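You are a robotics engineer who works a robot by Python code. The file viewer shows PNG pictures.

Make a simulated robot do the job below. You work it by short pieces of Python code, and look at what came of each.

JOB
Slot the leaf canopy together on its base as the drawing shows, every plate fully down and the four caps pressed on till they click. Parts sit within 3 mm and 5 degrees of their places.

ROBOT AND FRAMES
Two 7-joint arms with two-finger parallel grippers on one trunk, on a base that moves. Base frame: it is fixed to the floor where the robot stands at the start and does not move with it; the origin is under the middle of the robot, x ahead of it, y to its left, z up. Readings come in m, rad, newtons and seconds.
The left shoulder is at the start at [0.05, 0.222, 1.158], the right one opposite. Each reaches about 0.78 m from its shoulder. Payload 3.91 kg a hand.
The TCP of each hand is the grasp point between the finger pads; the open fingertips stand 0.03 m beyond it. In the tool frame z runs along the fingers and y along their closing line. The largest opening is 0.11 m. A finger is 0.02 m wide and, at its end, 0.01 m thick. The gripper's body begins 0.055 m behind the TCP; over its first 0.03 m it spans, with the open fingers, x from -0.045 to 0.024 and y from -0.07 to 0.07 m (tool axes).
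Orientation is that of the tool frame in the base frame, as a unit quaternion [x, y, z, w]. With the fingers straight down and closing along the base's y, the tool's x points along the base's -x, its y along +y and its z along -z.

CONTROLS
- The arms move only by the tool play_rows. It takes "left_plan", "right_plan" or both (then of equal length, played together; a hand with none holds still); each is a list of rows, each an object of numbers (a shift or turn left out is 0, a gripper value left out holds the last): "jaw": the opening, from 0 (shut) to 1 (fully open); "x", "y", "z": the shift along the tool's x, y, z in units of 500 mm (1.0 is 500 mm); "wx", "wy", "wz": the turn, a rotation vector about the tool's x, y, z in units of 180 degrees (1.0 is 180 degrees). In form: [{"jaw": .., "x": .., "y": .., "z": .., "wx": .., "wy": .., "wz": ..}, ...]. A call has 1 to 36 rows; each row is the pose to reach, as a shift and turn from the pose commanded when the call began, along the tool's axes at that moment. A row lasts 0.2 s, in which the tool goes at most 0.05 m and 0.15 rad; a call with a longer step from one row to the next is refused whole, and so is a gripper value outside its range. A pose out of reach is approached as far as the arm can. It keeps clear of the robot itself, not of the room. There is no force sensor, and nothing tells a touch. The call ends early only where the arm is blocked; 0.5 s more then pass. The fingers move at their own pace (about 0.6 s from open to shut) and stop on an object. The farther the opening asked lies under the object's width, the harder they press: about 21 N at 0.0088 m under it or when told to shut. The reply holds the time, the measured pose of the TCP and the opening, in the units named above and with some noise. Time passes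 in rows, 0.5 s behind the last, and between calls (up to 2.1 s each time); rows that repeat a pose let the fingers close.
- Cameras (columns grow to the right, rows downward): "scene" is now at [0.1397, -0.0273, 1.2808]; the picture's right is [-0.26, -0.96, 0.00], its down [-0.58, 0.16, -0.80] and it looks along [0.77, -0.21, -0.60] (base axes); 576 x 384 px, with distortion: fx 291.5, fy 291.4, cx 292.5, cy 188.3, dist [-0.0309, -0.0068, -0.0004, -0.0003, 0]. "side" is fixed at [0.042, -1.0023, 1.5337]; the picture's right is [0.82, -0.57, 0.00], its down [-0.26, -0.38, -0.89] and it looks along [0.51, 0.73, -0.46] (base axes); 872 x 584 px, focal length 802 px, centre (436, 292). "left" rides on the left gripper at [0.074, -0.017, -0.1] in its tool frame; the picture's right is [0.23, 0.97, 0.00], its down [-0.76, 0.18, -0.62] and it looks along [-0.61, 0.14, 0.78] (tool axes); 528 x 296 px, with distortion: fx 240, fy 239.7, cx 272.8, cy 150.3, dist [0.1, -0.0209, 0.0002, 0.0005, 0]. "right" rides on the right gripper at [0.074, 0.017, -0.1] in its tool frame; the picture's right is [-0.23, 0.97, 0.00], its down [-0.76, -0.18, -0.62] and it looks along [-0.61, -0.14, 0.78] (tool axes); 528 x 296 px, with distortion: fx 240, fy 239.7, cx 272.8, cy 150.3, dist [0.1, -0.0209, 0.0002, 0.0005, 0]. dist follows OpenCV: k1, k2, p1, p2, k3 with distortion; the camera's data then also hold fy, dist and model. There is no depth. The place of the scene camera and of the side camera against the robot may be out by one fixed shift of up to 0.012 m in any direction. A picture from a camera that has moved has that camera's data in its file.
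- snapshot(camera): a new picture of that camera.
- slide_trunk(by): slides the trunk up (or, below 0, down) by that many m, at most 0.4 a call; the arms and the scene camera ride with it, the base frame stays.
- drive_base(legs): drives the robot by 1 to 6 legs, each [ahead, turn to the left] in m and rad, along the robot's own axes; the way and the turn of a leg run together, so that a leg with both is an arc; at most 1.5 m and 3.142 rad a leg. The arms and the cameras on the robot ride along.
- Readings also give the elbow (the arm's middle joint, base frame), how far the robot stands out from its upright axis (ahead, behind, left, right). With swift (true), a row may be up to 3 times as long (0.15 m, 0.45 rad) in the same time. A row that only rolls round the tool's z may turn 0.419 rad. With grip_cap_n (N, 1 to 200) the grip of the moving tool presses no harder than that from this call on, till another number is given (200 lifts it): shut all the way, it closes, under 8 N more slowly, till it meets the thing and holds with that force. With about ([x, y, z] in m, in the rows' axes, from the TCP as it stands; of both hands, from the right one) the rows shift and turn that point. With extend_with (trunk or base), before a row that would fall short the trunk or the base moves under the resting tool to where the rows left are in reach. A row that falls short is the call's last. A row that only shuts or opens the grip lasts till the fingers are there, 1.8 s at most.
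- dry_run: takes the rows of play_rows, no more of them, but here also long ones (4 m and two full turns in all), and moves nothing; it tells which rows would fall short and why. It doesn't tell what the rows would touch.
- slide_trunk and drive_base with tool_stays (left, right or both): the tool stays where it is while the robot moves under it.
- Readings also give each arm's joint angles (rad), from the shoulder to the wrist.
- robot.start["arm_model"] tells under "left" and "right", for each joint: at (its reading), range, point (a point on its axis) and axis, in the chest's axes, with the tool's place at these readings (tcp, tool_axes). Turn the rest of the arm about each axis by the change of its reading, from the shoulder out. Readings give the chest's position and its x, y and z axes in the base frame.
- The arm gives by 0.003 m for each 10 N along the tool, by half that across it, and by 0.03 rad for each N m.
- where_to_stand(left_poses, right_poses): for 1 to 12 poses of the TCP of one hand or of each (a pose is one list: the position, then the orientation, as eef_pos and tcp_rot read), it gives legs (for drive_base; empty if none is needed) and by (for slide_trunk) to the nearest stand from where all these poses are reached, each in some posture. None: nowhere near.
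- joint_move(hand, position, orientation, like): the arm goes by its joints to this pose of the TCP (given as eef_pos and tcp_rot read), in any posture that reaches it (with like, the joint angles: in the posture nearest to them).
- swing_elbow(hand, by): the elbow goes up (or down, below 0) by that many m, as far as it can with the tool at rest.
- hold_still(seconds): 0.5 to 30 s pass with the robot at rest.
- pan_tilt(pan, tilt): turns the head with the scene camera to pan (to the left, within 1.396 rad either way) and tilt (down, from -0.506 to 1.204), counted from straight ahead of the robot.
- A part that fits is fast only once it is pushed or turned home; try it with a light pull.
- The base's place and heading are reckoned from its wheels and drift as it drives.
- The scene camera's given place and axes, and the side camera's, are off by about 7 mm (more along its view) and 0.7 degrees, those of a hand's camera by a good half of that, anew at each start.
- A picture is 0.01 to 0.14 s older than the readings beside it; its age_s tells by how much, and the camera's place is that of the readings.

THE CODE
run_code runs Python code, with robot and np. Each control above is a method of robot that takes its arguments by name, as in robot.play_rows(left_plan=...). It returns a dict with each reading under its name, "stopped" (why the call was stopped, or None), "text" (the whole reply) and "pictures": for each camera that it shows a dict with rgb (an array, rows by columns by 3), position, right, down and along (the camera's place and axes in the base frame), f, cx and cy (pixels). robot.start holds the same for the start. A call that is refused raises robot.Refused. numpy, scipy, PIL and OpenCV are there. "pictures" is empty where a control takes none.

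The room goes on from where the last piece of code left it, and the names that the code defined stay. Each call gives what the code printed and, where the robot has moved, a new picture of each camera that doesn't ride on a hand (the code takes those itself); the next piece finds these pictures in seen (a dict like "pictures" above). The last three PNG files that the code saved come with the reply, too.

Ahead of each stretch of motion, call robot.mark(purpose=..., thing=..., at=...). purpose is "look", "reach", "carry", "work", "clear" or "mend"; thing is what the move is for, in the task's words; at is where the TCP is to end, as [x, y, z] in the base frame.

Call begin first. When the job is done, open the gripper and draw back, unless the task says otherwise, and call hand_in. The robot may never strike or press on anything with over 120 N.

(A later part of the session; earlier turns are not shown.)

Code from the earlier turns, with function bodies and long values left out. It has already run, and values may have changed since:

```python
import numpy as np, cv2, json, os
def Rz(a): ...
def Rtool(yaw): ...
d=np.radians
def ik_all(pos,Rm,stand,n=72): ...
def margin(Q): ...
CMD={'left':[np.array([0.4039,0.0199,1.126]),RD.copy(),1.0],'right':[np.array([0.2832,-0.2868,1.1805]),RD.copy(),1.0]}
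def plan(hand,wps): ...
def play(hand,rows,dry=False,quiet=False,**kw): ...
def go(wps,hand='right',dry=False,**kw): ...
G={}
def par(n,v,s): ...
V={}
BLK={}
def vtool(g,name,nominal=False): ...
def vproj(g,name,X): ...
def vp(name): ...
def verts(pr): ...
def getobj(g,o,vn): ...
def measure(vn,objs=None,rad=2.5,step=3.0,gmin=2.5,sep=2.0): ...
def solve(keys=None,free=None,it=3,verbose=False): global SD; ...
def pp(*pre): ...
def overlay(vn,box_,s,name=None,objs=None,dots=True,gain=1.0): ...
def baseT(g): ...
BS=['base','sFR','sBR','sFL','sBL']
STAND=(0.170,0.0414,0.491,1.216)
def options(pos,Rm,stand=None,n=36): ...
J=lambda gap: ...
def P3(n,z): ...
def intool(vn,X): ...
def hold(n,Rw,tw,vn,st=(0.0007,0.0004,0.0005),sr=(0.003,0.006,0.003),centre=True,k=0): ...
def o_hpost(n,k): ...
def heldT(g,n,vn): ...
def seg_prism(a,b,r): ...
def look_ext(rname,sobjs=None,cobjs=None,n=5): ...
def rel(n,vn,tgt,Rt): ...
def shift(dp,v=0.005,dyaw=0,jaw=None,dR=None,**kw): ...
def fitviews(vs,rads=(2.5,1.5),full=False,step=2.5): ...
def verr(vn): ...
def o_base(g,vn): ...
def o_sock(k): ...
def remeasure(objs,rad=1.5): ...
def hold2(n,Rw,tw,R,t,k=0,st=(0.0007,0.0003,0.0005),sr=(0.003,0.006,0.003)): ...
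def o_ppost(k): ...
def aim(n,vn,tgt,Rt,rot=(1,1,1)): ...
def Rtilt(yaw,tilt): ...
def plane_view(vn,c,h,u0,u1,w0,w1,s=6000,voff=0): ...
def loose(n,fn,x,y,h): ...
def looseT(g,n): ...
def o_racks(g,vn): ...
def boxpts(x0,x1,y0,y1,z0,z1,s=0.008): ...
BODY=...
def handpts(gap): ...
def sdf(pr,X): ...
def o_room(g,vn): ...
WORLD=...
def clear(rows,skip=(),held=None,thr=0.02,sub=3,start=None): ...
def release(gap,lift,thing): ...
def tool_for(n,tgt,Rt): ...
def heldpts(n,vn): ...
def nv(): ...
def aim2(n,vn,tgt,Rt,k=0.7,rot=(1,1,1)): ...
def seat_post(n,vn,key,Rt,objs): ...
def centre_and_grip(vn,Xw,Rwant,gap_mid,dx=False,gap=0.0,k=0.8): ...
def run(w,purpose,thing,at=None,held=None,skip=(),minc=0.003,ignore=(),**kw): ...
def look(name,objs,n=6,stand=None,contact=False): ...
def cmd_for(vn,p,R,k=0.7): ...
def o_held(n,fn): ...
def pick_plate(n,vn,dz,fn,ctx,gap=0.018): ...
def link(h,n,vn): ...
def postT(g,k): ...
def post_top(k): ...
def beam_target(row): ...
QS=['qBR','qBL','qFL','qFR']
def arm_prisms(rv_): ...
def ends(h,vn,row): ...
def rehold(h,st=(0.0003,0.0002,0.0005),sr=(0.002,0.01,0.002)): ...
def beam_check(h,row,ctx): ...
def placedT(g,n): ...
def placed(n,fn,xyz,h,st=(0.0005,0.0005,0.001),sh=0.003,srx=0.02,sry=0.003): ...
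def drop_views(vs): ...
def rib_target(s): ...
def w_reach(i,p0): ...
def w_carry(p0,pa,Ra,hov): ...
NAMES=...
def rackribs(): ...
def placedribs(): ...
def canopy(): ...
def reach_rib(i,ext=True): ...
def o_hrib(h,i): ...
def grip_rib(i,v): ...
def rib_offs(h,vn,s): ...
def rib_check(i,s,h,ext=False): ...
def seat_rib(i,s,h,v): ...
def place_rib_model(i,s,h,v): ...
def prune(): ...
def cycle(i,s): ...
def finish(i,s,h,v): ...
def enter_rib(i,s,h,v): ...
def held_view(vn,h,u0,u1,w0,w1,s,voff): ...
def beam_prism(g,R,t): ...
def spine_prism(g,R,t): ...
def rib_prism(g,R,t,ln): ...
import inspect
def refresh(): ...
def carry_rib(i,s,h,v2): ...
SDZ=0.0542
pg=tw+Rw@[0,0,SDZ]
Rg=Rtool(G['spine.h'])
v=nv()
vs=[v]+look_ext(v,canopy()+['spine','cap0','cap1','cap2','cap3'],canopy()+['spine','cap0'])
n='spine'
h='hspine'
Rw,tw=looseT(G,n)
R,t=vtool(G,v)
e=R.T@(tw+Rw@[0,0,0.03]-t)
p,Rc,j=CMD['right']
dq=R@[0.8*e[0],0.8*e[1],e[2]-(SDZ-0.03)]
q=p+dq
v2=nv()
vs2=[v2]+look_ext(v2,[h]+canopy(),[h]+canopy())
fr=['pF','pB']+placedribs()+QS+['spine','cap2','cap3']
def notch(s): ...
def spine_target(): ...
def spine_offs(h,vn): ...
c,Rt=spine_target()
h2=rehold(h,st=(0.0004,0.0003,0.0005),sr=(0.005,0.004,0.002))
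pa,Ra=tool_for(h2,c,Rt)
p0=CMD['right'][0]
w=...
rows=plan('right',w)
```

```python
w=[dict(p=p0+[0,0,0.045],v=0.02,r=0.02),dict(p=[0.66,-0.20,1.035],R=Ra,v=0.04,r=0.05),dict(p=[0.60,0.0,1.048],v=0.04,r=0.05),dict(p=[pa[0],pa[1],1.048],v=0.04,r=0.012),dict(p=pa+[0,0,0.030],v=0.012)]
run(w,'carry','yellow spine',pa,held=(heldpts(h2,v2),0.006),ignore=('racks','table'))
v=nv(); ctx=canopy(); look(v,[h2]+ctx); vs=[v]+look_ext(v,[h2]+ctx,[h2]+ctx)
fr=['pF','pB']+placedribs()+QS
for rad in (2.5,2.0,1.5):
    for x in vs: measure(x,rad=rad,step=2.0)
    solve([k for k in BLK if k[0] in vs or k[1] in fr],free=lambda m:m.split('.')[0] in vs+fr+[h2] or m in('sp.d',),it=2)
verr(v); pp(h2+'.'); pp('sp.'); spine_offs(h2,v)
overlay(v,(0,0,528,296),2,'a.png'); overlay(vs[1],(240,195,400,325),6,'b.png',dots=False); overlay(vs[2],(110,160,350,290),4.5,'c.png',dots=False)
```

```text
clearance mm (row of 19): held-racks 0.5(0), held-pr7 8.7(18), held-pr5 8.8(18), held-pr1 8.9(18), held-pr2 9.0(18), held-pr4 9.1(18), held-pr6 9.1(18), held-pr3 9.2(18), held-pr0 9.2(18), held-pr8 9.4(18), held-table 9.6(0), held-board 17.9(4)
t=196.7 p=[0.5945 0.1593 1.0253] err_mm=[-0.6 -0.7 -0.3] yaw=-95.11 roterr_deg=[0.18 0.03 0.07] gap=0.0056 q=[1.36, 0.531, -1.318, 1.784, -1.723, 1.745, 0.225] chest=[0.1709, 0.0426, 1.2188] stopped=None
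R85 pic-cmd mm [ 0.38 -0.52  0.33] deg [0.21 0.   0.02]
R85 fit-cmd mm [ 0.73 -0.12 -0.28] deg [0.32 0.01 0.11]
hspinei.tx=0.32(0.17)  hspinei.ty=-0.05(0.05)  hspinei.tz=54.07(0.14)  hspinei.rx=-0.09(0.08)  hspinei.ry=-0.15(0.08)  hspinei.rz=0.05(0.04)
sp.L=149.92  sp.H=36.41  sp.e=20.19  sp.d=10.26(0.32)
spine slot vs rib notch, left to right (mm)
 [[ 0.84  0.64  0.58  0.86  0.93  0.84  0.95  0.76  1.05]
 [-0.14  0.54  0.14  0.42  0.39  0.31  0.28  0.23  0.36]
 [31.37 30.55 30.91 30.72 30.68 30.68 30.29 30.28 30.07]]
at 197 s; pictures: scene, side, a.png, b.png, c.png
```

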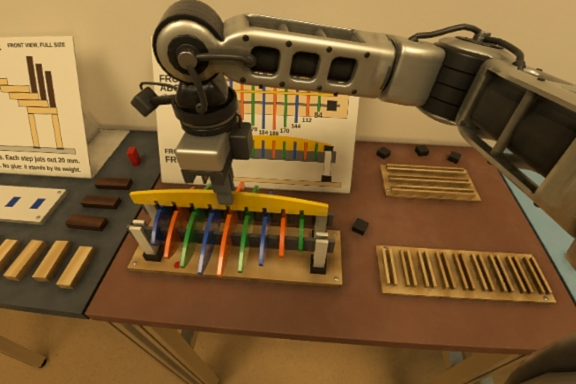

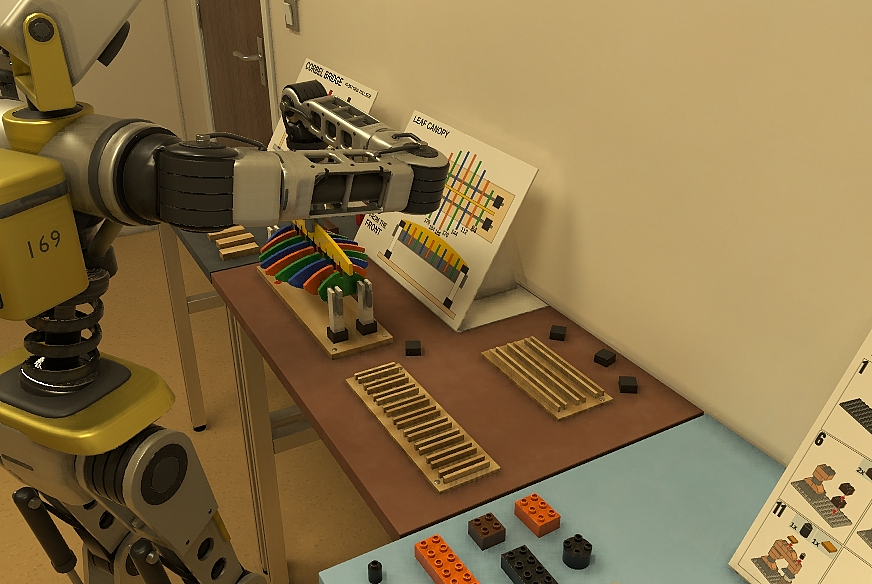

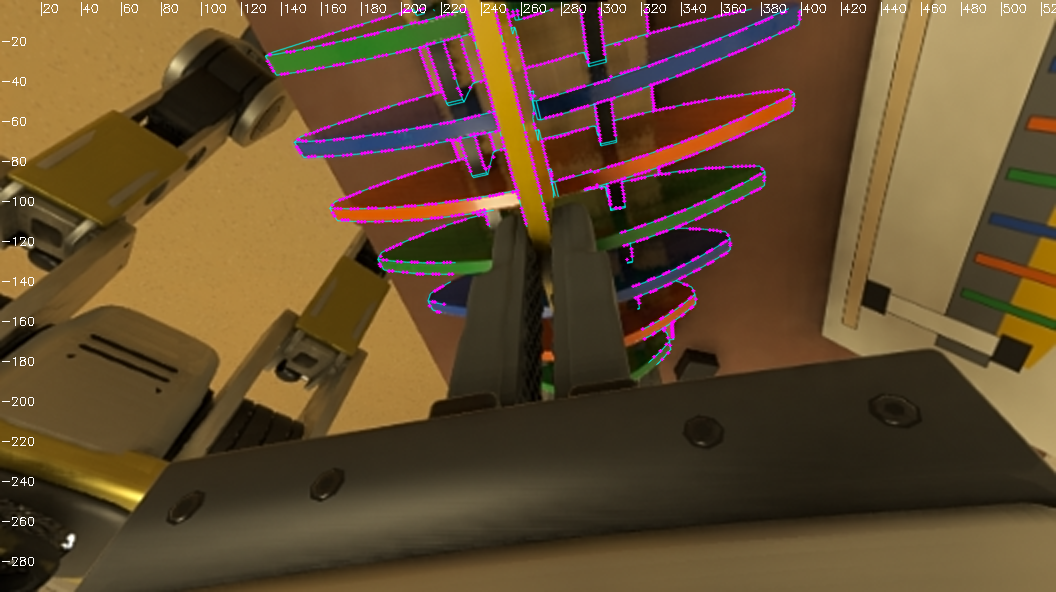

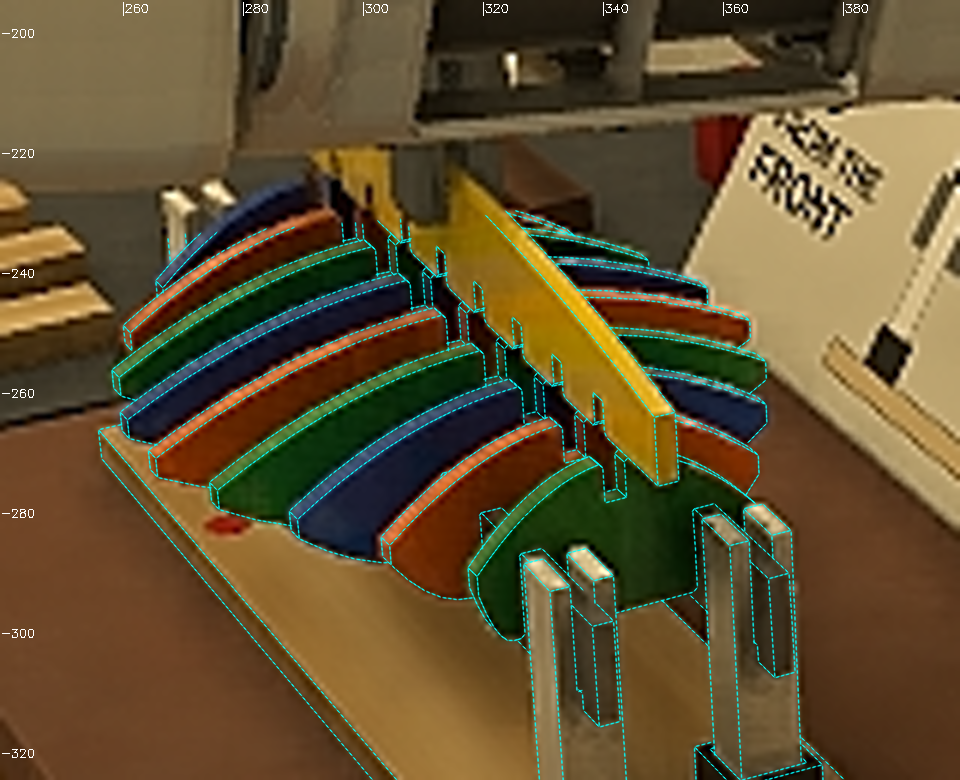

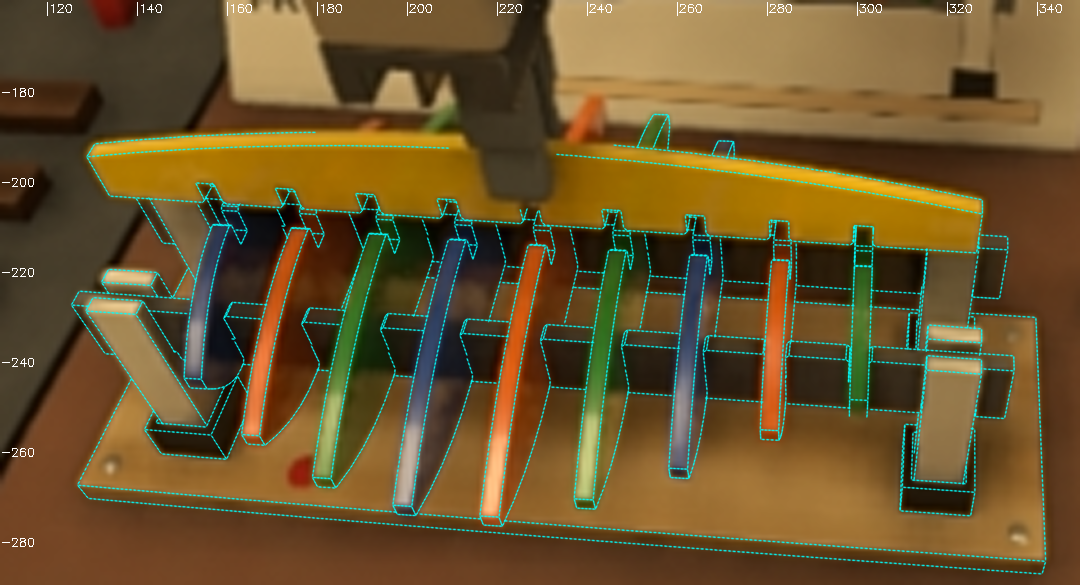

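```python
def spine_check(h):
    h2=rehold(h,st=(0.0003,0.0002,0.0005),sr=(0.004,0.006,0.002)); o_held(h2,spine_prism)
    v=nv(); ctx=canopy(); look(v,[h2]+ctx,contact=True); vs=[v]+look_ext(v,[h2]+ctx,[h2]+ctx)
    for rad in (2.5,1.5):
        for x in vs: measure(x,rad=rad,step=2.0)
        solve([k for k in BLK if k[0] in vs],free=lambda m:m.split('.')[0] in vs+[h2],it=3)
    verr(v); pp(h2+'.'); e=spine_offs(h2,v); return h2,v,vs,e
c,Rt=spine_target(); pa,Ra=aim2(h2,v,c,Rt,k=0.95)
go([dict(p=pa+[0,0,0.024],R=Ra,v=0.005,r=0.002),dict(p=pa+[0,0,0.006],v=0.005)])
h3,v,vs,e=spine_check(h2)
overlay(v,(100,0,430,200),3,'a.png'); overlay(vs[1],(240,195,400,325),6,'b.png',dots=False); overlay(vs[2],(110,160,350,290),4.5,'c.png',dots=False); drop_views(vs)
```

```text
t=198.3 p=[0.5936 0.1597 1.001 ] err_mm=[-0.8 -0.3  0. ] yaw=-95.11 roterr_deg=[-0.   -0.06  0.14] gap=0.0056 q=[1.319, 0.529, -1.349, 1.778, -1.766, 1.709, 0.222] chest=[0.171, 0.0426, 1.2188] stopped=None
R86 pic-cmd mm [-0.35 -1.33 -0.01] deg [-0.07 -0.17  0.04]
R86 fit-cmd mm [ 0.15  0.05 -0.29] deg [ 0.01 -0.14  0.18]
hspineii.tx=0.32(0.18)  hspineii.ty=-0.08(0.05)  hspineii.tz=53.98(0.11)  hspineii.rx=-0.05(0.08)  hspineii.ry=-0.06(0.07)  hspineii.rz=0.08(0.04)
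spine slot vs rib notch, left to right (mm)
 [[-0.39 -0.6  -0.67 -0.4  -0.33 -0.43 -0.33 -0.54 -0.25]
 [-0.55  0.12 -0.28  0.01 -0.03 -0.1  -0.14 -0.19 -0.06]
 [ 5.95  5.35  5.92  5.95  6.13  6.35  6.17  6.38  6.39]]
at 198 s; pictures: scene, side, a.png, b.png, c.png
```

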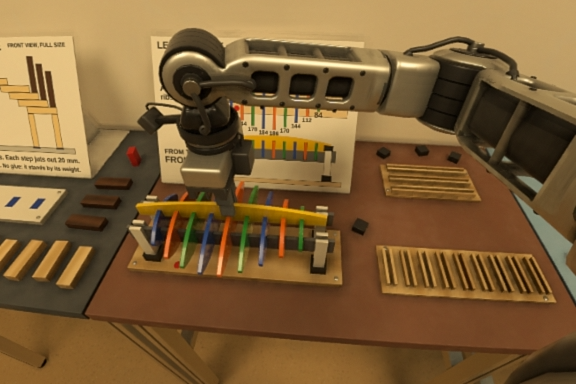

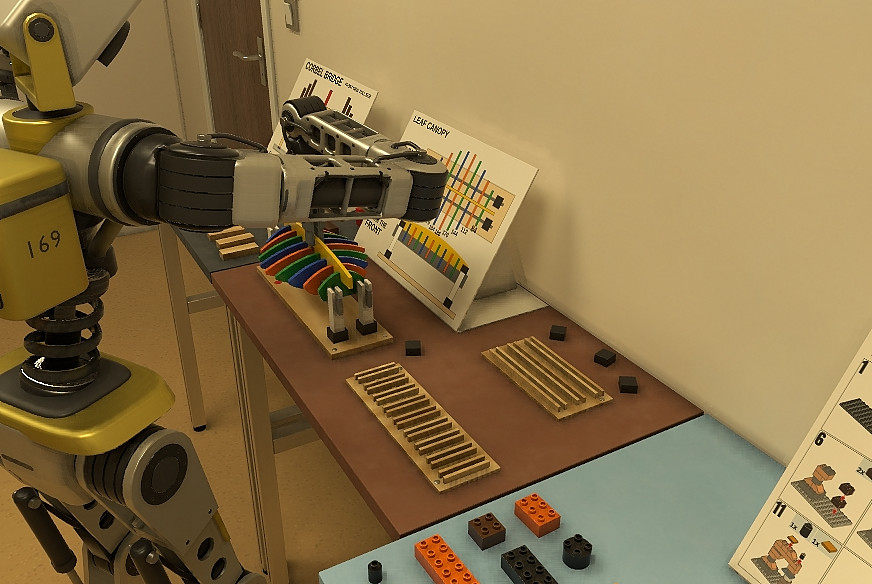

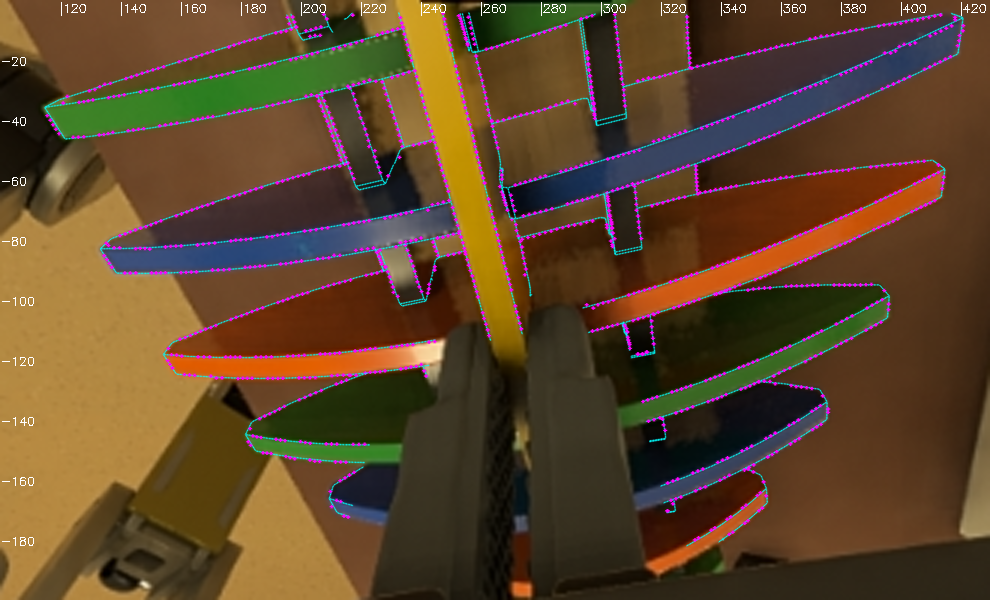

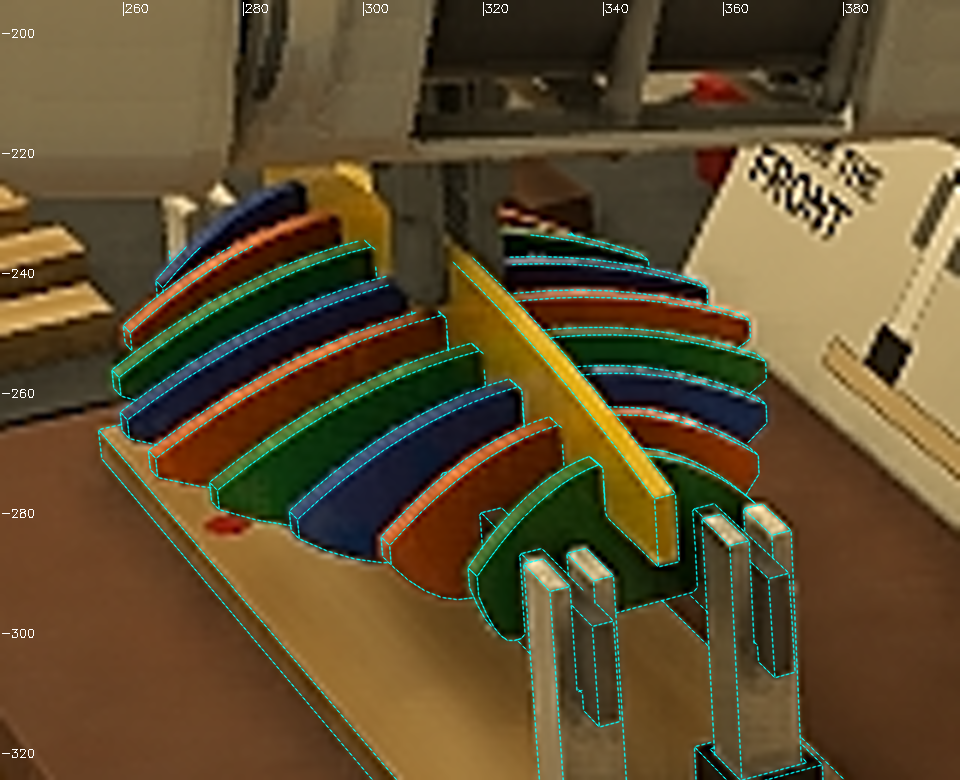

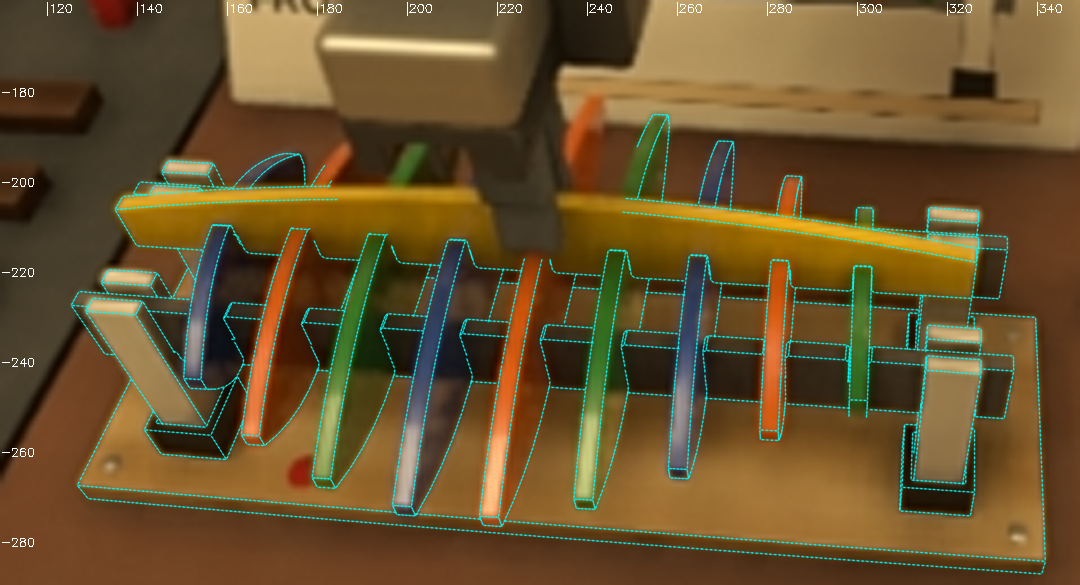

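```python
p=CMD['right'][0]; q=p+[0.0003,0.0001,-0.0061-0.003]
robot.mark(purpose='work',thing='yellow spine',at=(q+[0,0,0.003]).tolist())
go([dict(p=q,v=0.005)])
h4,v,vs,e=spine_check(h3)
R,t=heldT(G,h4,v); Rb,tb=baseT(G); print('spine in base',Rb.T@(t-tb)); print('tip above rib top',vtool(G,v)[1][2]-0.03-notch(0)[1][2])
overlay(v,(100,0,430,200),3,'a.png'); overlay(vs[1],(240,195,400,325),6,'b.png',dots=False); overlay(vs[2],(110,160,350,290),4.5,'c.png',dots=False); drop_views(vs)
```

```text
t=199.2 p=[0.5939 0.1604 0.9956] err_mm=[-0.8  0.3  3.7] yaw=-95.11 roterr_deg=[ 0.24 -0.16  0.14] gap=0.0056 q=[1.309, 0.531, -1.354, 1.777, -1.778, 1.693, 0.216] chest=[0.1704, 0.0423, 1.219] stopped=None
R87 pic-cmd mm [-0.73 -0.07  2.89] deg [ 0.3  -0.25  0.01]
R87 fit-cmd mm [-0.05 -0.35  3.38] deg [ 0.52 -0.1   0.17]
hspineiii.tx=0.22(0.19)  hspineiii.ty=-0.17(0.05)  hspineiii.tz=54.48(0.11)  hspineiii.rx=-0.03(0.09)  hspineiii.ry=-0.19(0.08)  hspineiii.rz=0.08(0.04)
spine slot vs rib notch, left to right (mm)
 [[-0.4  -0.61 -0.69 -0.42 -0.36 -0.47 -0.37 -0.58 -0.31]
 [-0.53  0.15 -0.25  0.03 -0.   -0.08 -0.11 -0.16 -0.03]
 [ 0.77 -0.03  0.36  0.21  0.2   0.23 -0.14 -0.11 -0.29]]
spine in base [-0.0004 -0.0002  0.0805]
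tip above rib top 0.002353996358709254
at 199 s; pictures: scene, side, a.png, b.png, c.png
```

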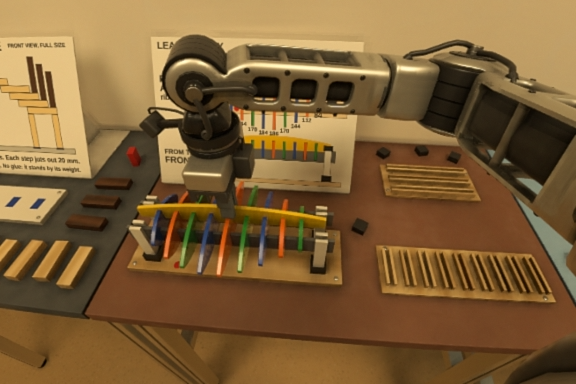

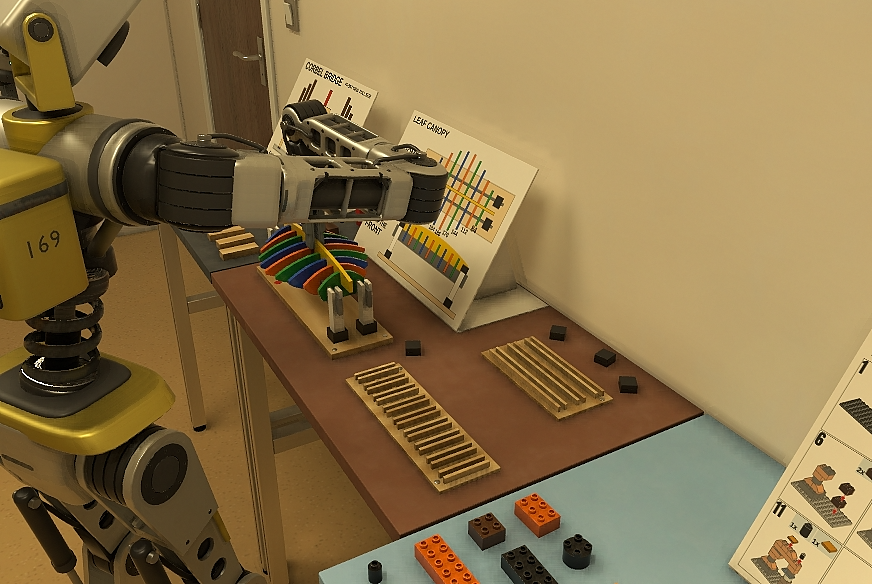

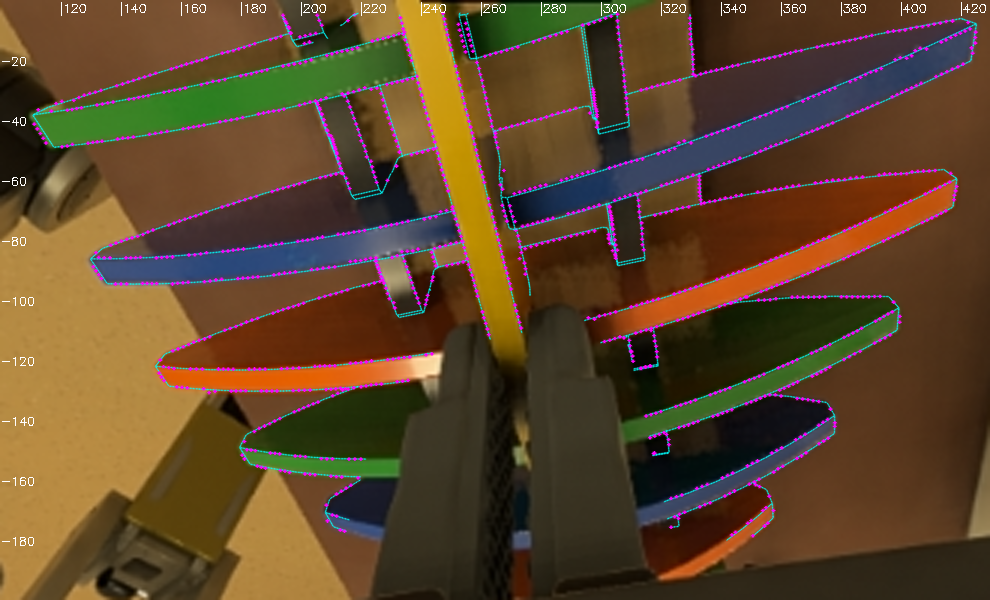

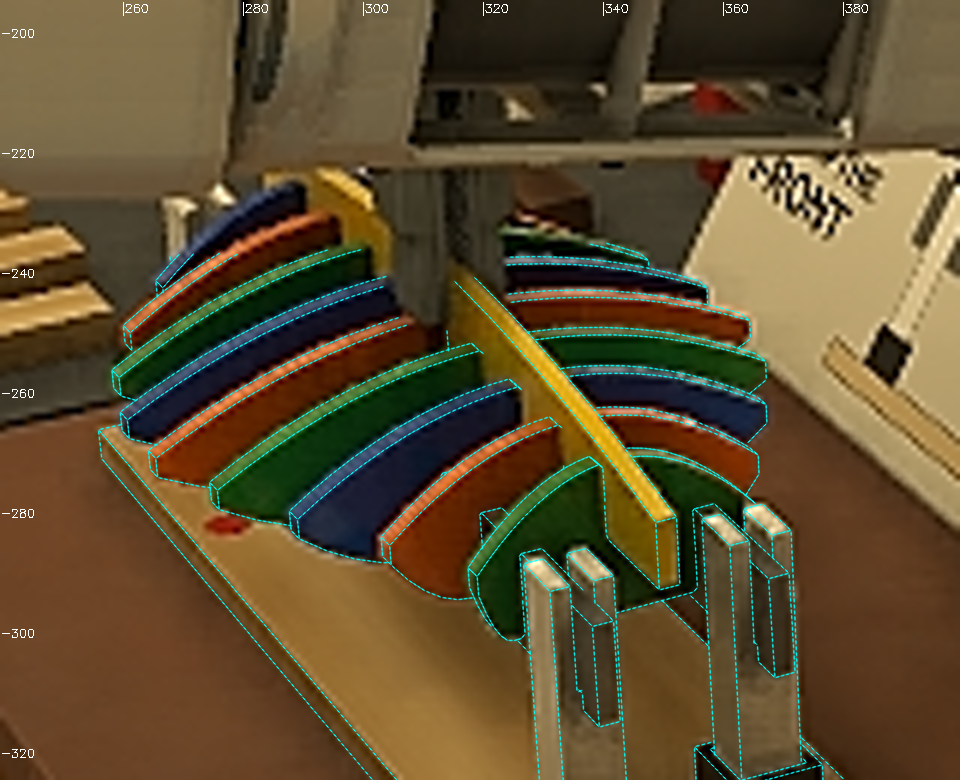

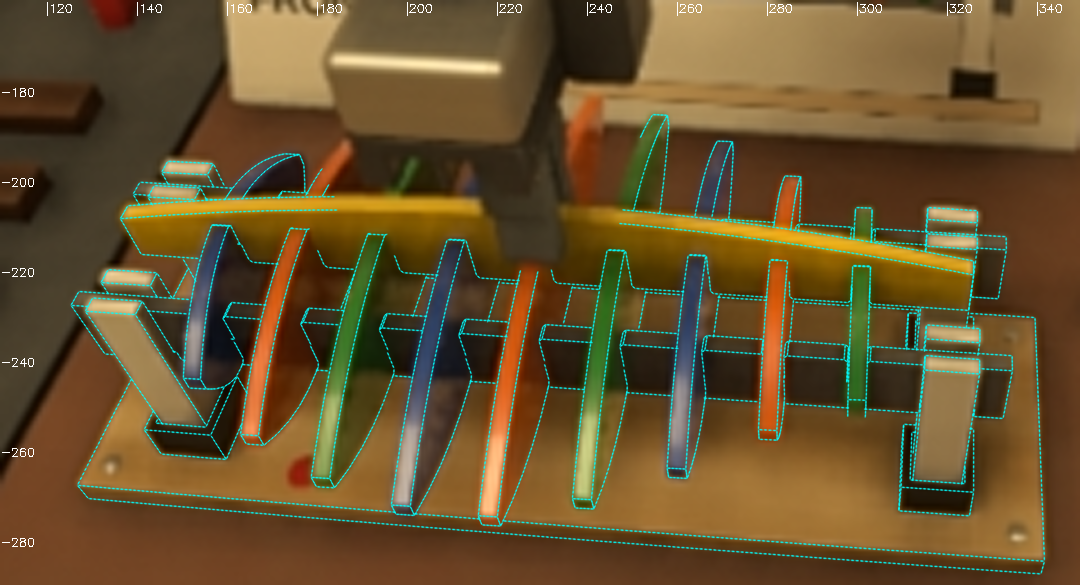

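```python
R,t=heldT(G,h4,v); Rb,tb=baseT(G); e=Rb.T@(t-tb)
placed('ps',spine_prism,(e[0],e[1],0.0804),np.arctan2(*(Rb.T@R)[[1,0],0]),st=(0.0004,0.0003,0.0005),sh=0.003,srx=0.015,sry=0.003)
def canopy(): return ['pF','pB','ps']+placedribs()+QS+BS+[c for c in WORLD if c.startswith('pc')]
for o in ['wall','board','table','others']:
    for pr in getobj(G,o,None)['prisms']: print(o,np.round(verts(pr).min(0),3),np.round(verts(pr).max(0),3))
print(np.round(verts(getobj(G,'wall',None)['prisms'][0]),4))
print(BODY.shape); 
for z0,z1 in [(-0.06,-0.05),(-0.075,-0.06),(-0.09,-0.075),(-0.11,-0.09),(-0.14,-0.11),(-0.18,-0.14),(-0.25,-0.18),(-0.35,-0.25)]:
    s=BODY[(BODY[:,2]>=z0)&(BODY[:,2]<z1)]
    if len(s): print(z0,z1,np.round(s.min(0),3),np.round(s.max(0),3))
from PIL import Image,ImageDraw
print(V['R84'].keys())
def pts_on(vn,X,box_,s,name,gain=1.0,col=(0,255,255)):
    im=Image.fromarray(np.clip(V[vn]['img']*gain,0,255).astype(np.uint8)) if 'img' in V[vn] else None
    return im
```

```text
wall [ 0.74  -2.137  0.   ] [1.415 1.873 2.   ]
board [ 0.733 -0.081  0.849] [0.974 0.356 1.114]
table [ 0.318 -1.248  0.819] [1.042 1.188 0.849]
others [ 0.285 -1.069  0.849] [ 0.889 -0.42   0.894]
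others [0.421 0.365 0.849] [1.025 1.014 0.894]
[[ 0.7403 -2.1091  0.    ]
 [ 1.039  -2.1374  0.    ]
 [ 1.039  -2.1374  2.    ]
 [ 0.7403 -2.1091  2.    ]
 [ 1.1167  1.8731  0.    ]
 [ 1.4154  1.8449  0.    ]
 [ 1.4154  1.8449  2.    ]
 [ 1.1167  1.8731  2.    ]]
(492, 3)
-0.06 -0.05 [-0.045 -0.056 -0.055] [ 0.025  0.056 -0.055]
-0.075 -0.06 [-0.045 -0.056 -0.065] [ 0.025  0.056 -0.065]
-0.09 -0.075 [-0.045 -0.056 -0.086] [ 0.11   0.056 -0.076]
-0.11 -0.09 [-0.045 -0.056 -0.108] [ 0.11   0.056 -0.097]
-0.14 -0.11 [-0.048 -0.056 -0.13 ] [ 0.11   0.056 -0.115]
-0.18 -0.14 [-0.048 -0.048 -0.16 ] [ 0.11   0.048 -0.145]
-0.25 -0.18 [-0.048 -0.048 -0.23 ] [ 0.048  0.048 -0.19 ]
dict_keys(['p', 'cam', 'stand', 'objs', 'gap', 'Rn', 'pn', 'K', 'D', 'im', 'masks', 'elbow', 'cf'])
at 199 s; pictures: none, as the robot has not moved
```

```python
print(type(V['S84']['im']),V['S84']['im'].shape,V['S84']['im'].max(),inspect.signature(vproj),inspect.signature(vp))
def draw(vn,sets,box_,s,name,gain=1.0):
    a=np.clip(np.array(V[vn]['im'],float)*gain,0,255).astype(np.uint8); im=Image.fromarray(a).crop(box_).resize((int((box_[2]-box_[0])*s),int((box_[3]-box_[1])*s)),Image.BICUBIC); D=ImageDraw.Draw(im)
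    for X,col in sets:
        uv=vp(G,vn,np.array(X))
        for u,v_ in uv[:,:2]:
            x,y=(u+0.5-box_[0])*s,(v_+0.5-box_[1])*s; D.ellipse([x-1,y-1,x+1,y+1],fill=col)
    im.save(name)
Wv=verts(getobj(G,'wall',None)['prisms'][0]); a_,b_=Wv[0],Wv[4]
ys=np.linspace(-0.5,-0.05,60); WL=np.array([[a_[0]+(y-a_[1])/(b_[1]-a_[1])*(b_[0]-a_[0]),y,G['zt']] for y in ys])
R,t=vtool(G,'R84')
try:
    draw('R84',[(WL,'cyan')],(0,0,528,296),2,'a.png',1.3)
    draw('S84',[(WL,'cyan'),(t+BODY@R.T,'red')],(480,180,720,430),4,'b.png',1.2)
    draw('C84',[(WL,'cyan'),(t+BODY@R.T,'red')],(370,40,540,200),6,'c.png',1.2)
except Exception as ex: print(repr(ex))
```

```text
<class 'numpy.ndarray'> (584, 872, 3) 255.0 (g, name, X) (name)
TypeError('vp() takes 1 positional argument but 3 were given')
at 199 s; pictures: none, as the robot has not moved
```

```python
def draw(vn,sets,box_,s,name,gain=1.0):
    a=np.clip(np.array(V[vn]['im'],float)*gain,0,255).astype(np.uint8); im=Image.fromarray(a).crop(box_).resize((int((box_[2]-box_[0])*s),int((box_[3]-box_[1])*s)),Image.BICUBIC); D=ImageDraw.Draw(im)
    for X,col in sets:
        uv=vproj(G,vn,np.array(X)); uv=uv[0] if isinstance(uv,tuple) else uv
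        for u,v_ in uv[:,:2]:
            x,y=(u+0.5-box_[0])*s,(v_+0.5-box_[1])*s; D.ellipse([x-1,y-1,x+1,y+1],fill=col)
    im.save(name)
R,t=vtool(G,'R84')
draw('R84',[(WL,'cyan')],(0,0,528,296),2,'a.png',1.3)
draw('S84',[(WL,'cyan'),(t+BODY@R.T,'red')],(480,180,720,430),4,'b.png',1.2)
draw('C84',[(WL,'cyan'),(t+BODY@R.T,'red')],(370,40,540,200),6,'c.png',1.2)
```

```text
at 199 s; pictures: a.png, b.png, c.png
```

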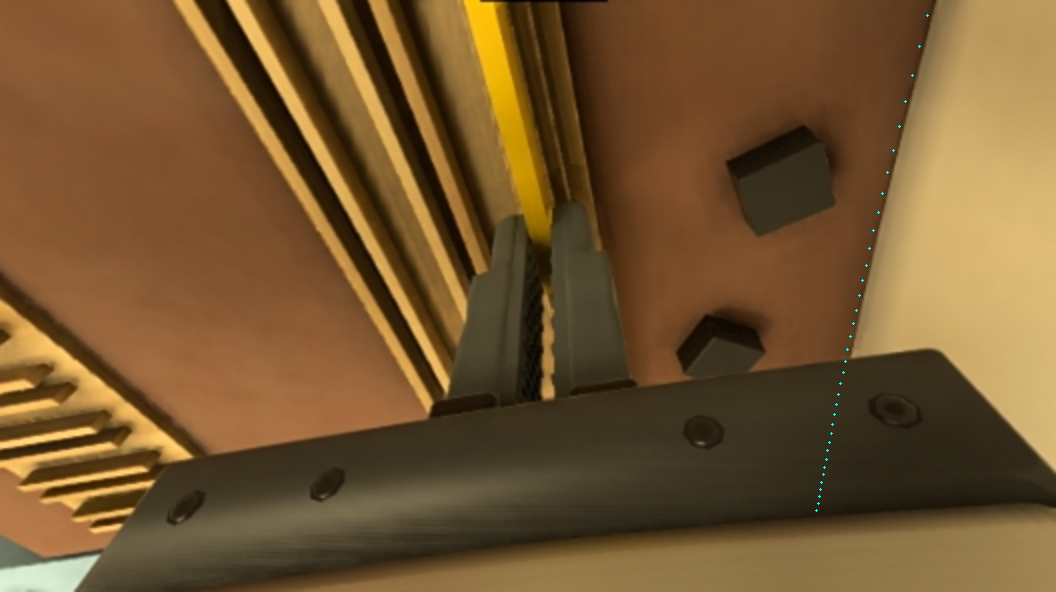

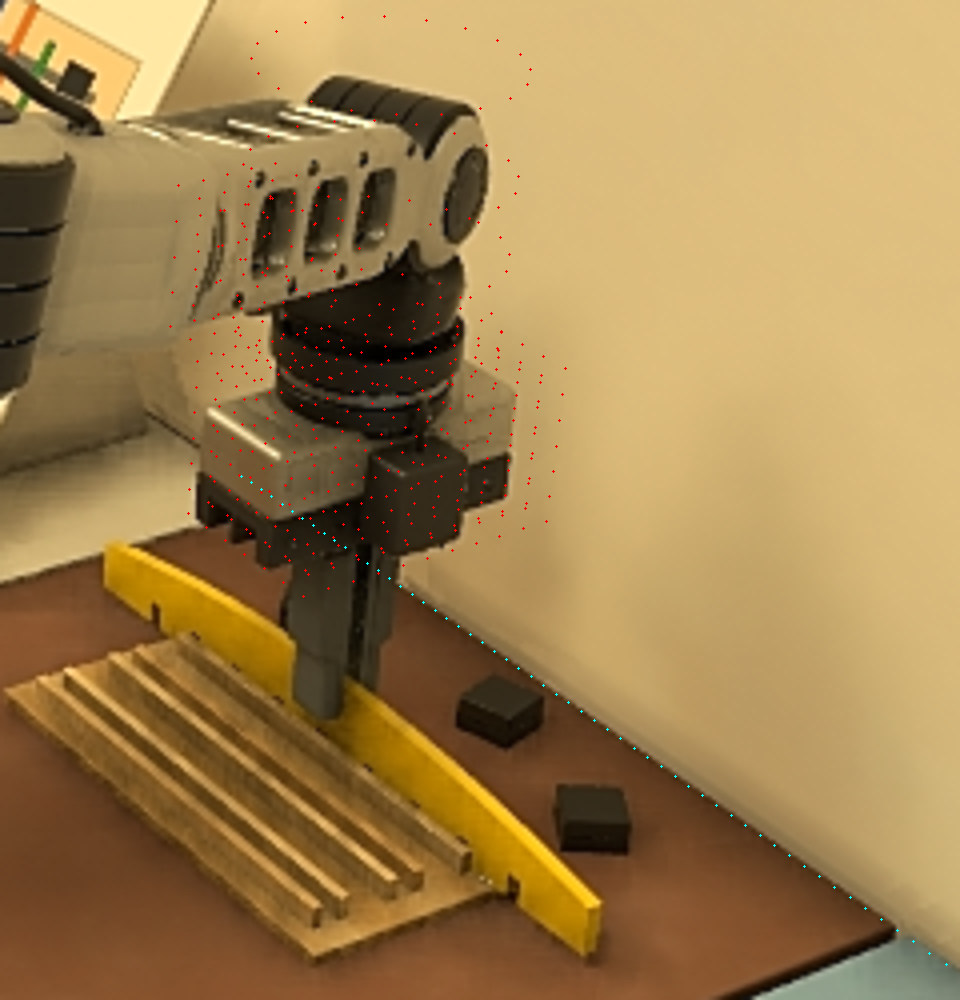

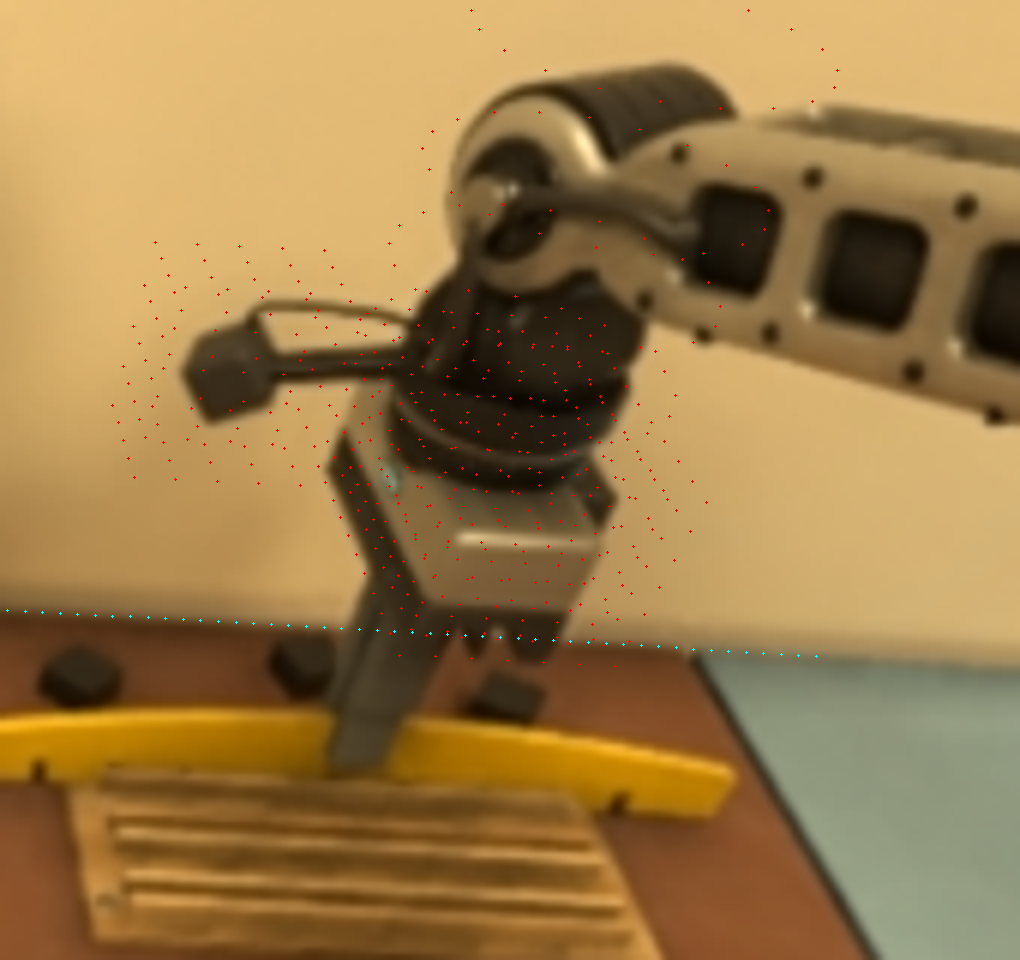

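```python
BODY0=BODY.copy()
an=np.linspace(0,2*np.pi,24,endpoint=False)
cyl=lambda r,zs:np.array([[r*np.cos(a),r*np.sin(a),z] for a in an for z in zs])
BODY=np.vstack([boxpts(-0.026,0.026,-0.058,0.058,-0.108,-0.055,0.01),boxpts(-0.046,-0.024,-0.02,0.02,-0.108,-0.055,0.01),cyl(0.04,[-0.11,-0.13,-0.15]),cyl(0.055,[-0.165,-0.185,-0.205]),cyl(0.035,[-0.225]),boxpts(0.04,0.10,-0.005,0.04,-0.135,-0.082,0.012)])
R,t=vtool(G,'R84')
draw('S84',[(t+BODY@R.T,'red')],(500,180,640,380),5,'b.png',1.2)
draw('C84',[(t+BODY@R.T,'red')],(380,40,520,180),6,'c.png',1.2)
nw=Rz(d(-5.4))[:,0]; w0=np.array([0.9285,-0.118,0])
def cap_grasp(n,yaw,tilt,zc=None):
    R=Rtilt(yaw,tilt); low=0.002+0.008*abs(np.sin(tilt))     # height of the fingertip's middle over the table
    zc=(low+0.014)/2; C_=np.array([G[n+'.x'],G[n+'.y'],G['zt']+zc]); tip=C_+R[:,2]*(zc-low)/np.cos(tilt)
    return tip-0.03*R[:,2],R
for n,yaw in(('cap1',G['cap1.h']),('cap1',G['cap1.h']+np.pi/2),('cap2',G['cap2.h']),('cap3',G['cap3.h']),('cap3',G['cap3.h']+np.pi/2)):
    print(n,round(np.degrees(yaw),1),end=': ')
    for tl in(0,5,10,15,20,25):
        p,R=cap_grasp(n,yaw,d(tl)); X=p+handpts(0.04)@R.T; print(tl,round(-((X-w0)@nw).max()*1000,1),end=' | ')
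    print()
```

```text
cap1 -51.5: 0 -5.5 | 5 -0.7 | 10 4.3 | 15 9.4 | 20 14.5 | 25 19.7 | 
cap1 38.5: 0 -4.7 | 5 0.4 | 10 5.5 | 15 10.8 | 20 16.2 | 25 21.5 | 
cap2 10.7: 0 -18.6 | 5 -6.5 | 10 0.6 | 15 8.0 | 20 15.6 | 25 17.9 | 
cap3 -38.8: 0 0.8 | 5 7.9 | 10 13.9 | 15 20.0 | 20 26.2 | 25 30.6 | 
cap3 51.2: 0 -7.1 | 5 -3.2 | 10 0.8 | 15 4.8 | 20 8.9 | 25 12.9 |
at 199 s; pictures: b.png, c.png
```

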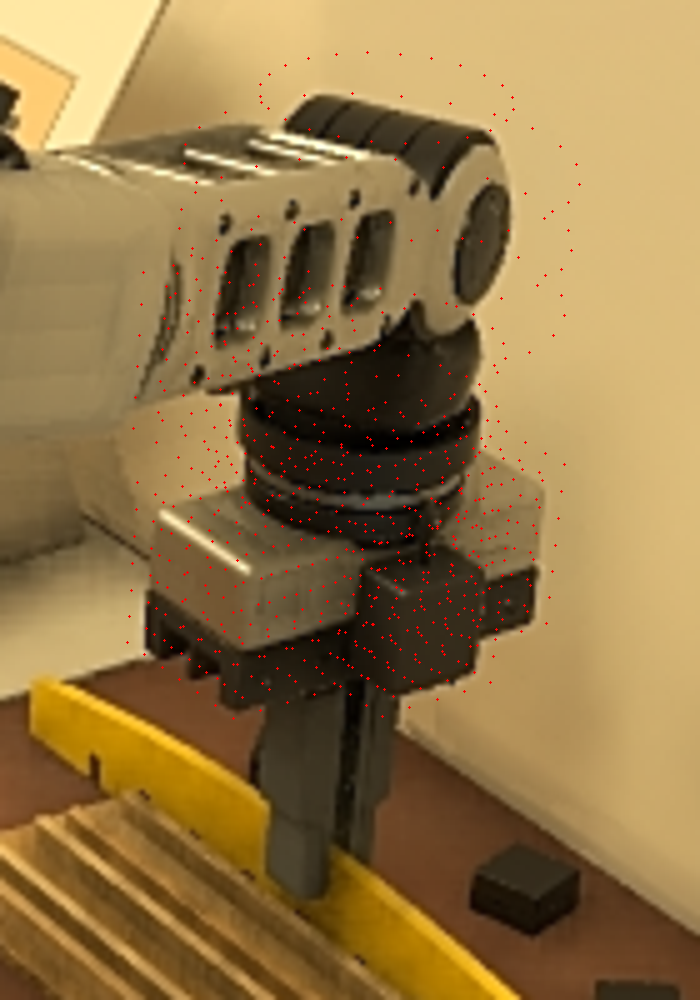

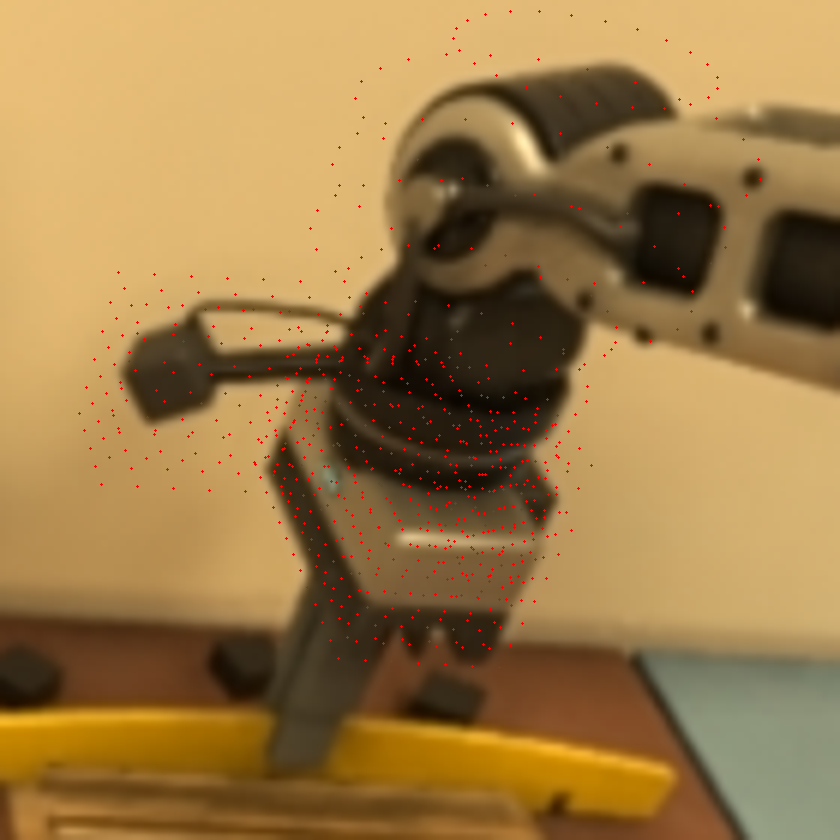

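```python
def chk(p,R,gap,skip=(),held=None,thr=0.03):
    row=(p,R,J(gap)); return clear([row],skip=skip,held=held,thr=thr,sub=1,start=row)
def opts(p,R):
    Q,E=ik_all(p,R,STAND,36); m=margin(Q); ok=(m>0)&(Q[:,4]<0)&(Q[:,2]<0)&(Q[:,0]>0)
    if not ok.any(): print('    none in my posture family; best other',np.round(m.max(),2) if len(m) else None); return
    for k in np.argsort(-np.where(ok,m,-9))[:min(3,ok.sum())]: print('   ',np.round(Q[k],2),round(m[k],2))
print([np.round(j['range'],2).tolist() for j in robot.start['arm_model']['right']['joints']] if 'joints' in robot.start['arm_model']['right'] else robot.start['arm_model']['right'].keys())
for n,yaw,tl in(('cap0',G['cap0.h'],0),('cap3',G['cap3.h'],10),('cap2',G['cap2.h'],17),('cap1',G['cap1.h'],15),('cap1',G['cap1.h']+np.pi/2,15),('cap1',G['cap1.h']+np.pi/2,25)):
    p,R=cap_grasp(n,yaw,d(tl)); print(n,round(np.degrees(yaw),1),tl,np.round(p,4)); chk(p,R,0.04); opts(p,R)
def cap_place(k,tilt):
    T_=post_top(k); R=Rtilt(G['base.h'],tilt); low=0.002+0.008*abs(np.sin(tilt)); zc=(low+0.014)/2; C_=T_+[0,0,-0.006+zc]; tip=C_+R[:,2]*(zc-low)/np.cos(tilt); return tip-0.03*R[:,2],R
for k,tl in(('FR',0),('BR',10),('BR',17),('FL',17),('BL',17)):
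    p,R=cap_place(k,d(tl)); print(k,tl,np.round(p,4)); chk(p,R,0.030,thr=0.015); opts(p,R)
```

```text
dict_keys(['at', 'range', 'point', 'axis', 'slides', 'tcp', 'tool_axes'])
cap0 -32.2 0 [ 0.6443 -0.0692  0.8809]
clearance mm (row of 1): hand-ps 0.7(0), hand-table 2.0(0), hand-cap0 7.9(0), hand-qBR 13.5(0), hand-qFR 17.5(0), hand-racks 17.8(0), hand-pB 19.9(0), hand-base 21.6(0), hand-pF 22.9(0), hand-pr0 28.1(0)
    [ 1.2   1.23 -1.65  1.95 -1.85  1.23 -1.31] 0.56
    [ 0.8   1.21 -1.16  1.95 -1.93  1.37 -1.36] 0.56
    [ 0.5   1.12 -0.78  1.95 -2.02  1.5  -1.42] 0.5
cap3 -38.8 10 [ 0.8482 -0.338   0.8819]
clearance mm (row of 1): hand-table 1.7(0), hand-cap3 7.9(0), hand-wall 13.9(0), hand-racks 16.1(0), hand-cap2 29.2(0)
    [ 1.18  1.19 -1.58  0.78 -1.53  1.08 -2.36] 0.64
    [ 1.01  1.18 -1.26  0.78 -1.69  1.15 -2.36] 0.64
    [ 1.36  1.18 -1.9   0.78 -1.37  1.02 -2.37] 0.63
cap2 10.7 17 [ 0.8707 -0.2685  0.8819]
clearance mm (row of 1): hand-table 1.5(0), hand-cap2 7.9(0), hand-wall 11.0(0)
    none in my posture family; best other 0.69
cap1 -51.5 15 [ 0.8653 -0.1624  0.882 ]
clearance mm (row of 1): hand-board -27.3(0), hand-table 1.5(0), hand-cap1 7.9(0), hand-wall 9.4(0), hand-racks 13.6(0)
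    [ 1.27  0.93 -1.59  0.96 -1.84  1.22 -1.62] 0.79
    [ 1.4   0.92 -1.85  0.96 -1.7   1.14 -1.61] 0.71
    [ 1.13  0.92 -1.33  0.96 -1.99  1.3  -1.65] 0.71
cap1 38.5 15 [ 0.8643 -0.1715  0.882 ]
clearance mm (row of 1): hand-table 1.5(0), hand-cap1 7.9(0), hand-wall 10.8(0), hand-racks 14.4(0)
    [ 0.62  0.71 -0.03  1.   -2.42  1.48  2.62] 0.38
    [ 0.63  0.79 -0.2   1.   -2.27  1.42  2.68] 0.32
    [ 0.66  0.87 -0.38  1.   -2.13  1.35  2.73] 0.27
cap1 38.5 25 [ 0.861  -0.1741  0.8815]
clearance mm (row of 1): hand-table 1.2(0), hand-cap1 7.9(0), hand-racks 14.2(0), hand-wall 21.5(0)
    [ 0.44  0.82 -0.06  1.14 -2.19  1.28  2.67] 0.34
    [ 0.46  0.91 -0.22  1.14 -2.06  1.19  2.72] 0.28
    [ 1.46  1.18 -2.02  1.14 -1.18  0.64  2.75] 0.25
FR 0 [0.5557 0.0193 0.9755]
clearance mm (row of 1): hand-pF 2.7(0), hand-pr0 3.9(0), hand-qFR 5.9(0), hand-ps 13.2(0)
    [ 1.92  0.94 -2.16  2.26 -1.61  1.2  -1.29] 0.25
    [ 1.67  1.01 -1.88  2.26 -1.68  1.36 -1.3 ] 0.25
    [ 1.37  1.03 -1.55  2.26 -1.74  1.52 -1.32] 0.25
BR 10 [0.6034 0.0157 0.9765]
clearance mm (row of 1): hand-pB 3.4(0), hand-pr0 4.7(0), hand-qBR 5.9(0), hand-ps 10.4(0)
    [ 1.92  0.94 -2.18  2.22 -1.78  1.24 -1.28] 0.3
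    [ 1.67  1.01 -1.89  2.22 -1.84  1.39 -1.32] 0.3
    [ 1.38  1.03 -1.56  2.22 -1.91  1.55 -1.37] 0.3
BR 17 [0.6004 0.016  0.9766]
clearance mm (row of 1): hand-pB 3.3(0), hand-pr0 4.7(0), hand-qBR 5.9(0), hand-ps 8.0(0)
    [ 1.88  0.93 -2.15  2.29 -1.94  1.31 -1.15] 0.22
    [ 1.63  0.99 -1.87  2.29 -2.    1.46 -1.21] 0.22
    [ 1.34  1.01 -1.55  2.29 -2.06  1.61 -1.28] 0.22
FL 17 [0.5746 0.3064 0.9764]
clearance mm (row of 1): hand-pF 2.9(0), hand-pr8 4.7(0), hand-qFL 5.9(0), hand-ps 11.8(0)
    [ 1.47 -0.01 -1.63  1.31 -1.94  1.59 -1.23] 0.39
    [ 1.57 -0.02 -1.77  1.31 -1.8   1.48 -1.2 ] 0.38
    [ 1.67 -0.05 -1.9   1.31 -1.67  1.38 -1.18] 0.35
BL 17 [0.6268 0.3026 0.9762]
clearance mm (row of 1): hand-pB 3.2(0), hand-pr8 4.1(0), hand-qBL 5.9(0), hand-ps 8.4(0)
    [ 1.49  0.02 -1.65  1.18 -1.91  1.52 -1.38] 0.42
    [ 1.58  0.01 -1.8   1.18 -1.77  1.42 -1.35] 0.41
    [ 1.39  0.02 -1.5   1.18 -2.06  1.61 -1.42] 0.4
at 199 s; pictures: none, as the robot has not moved
```

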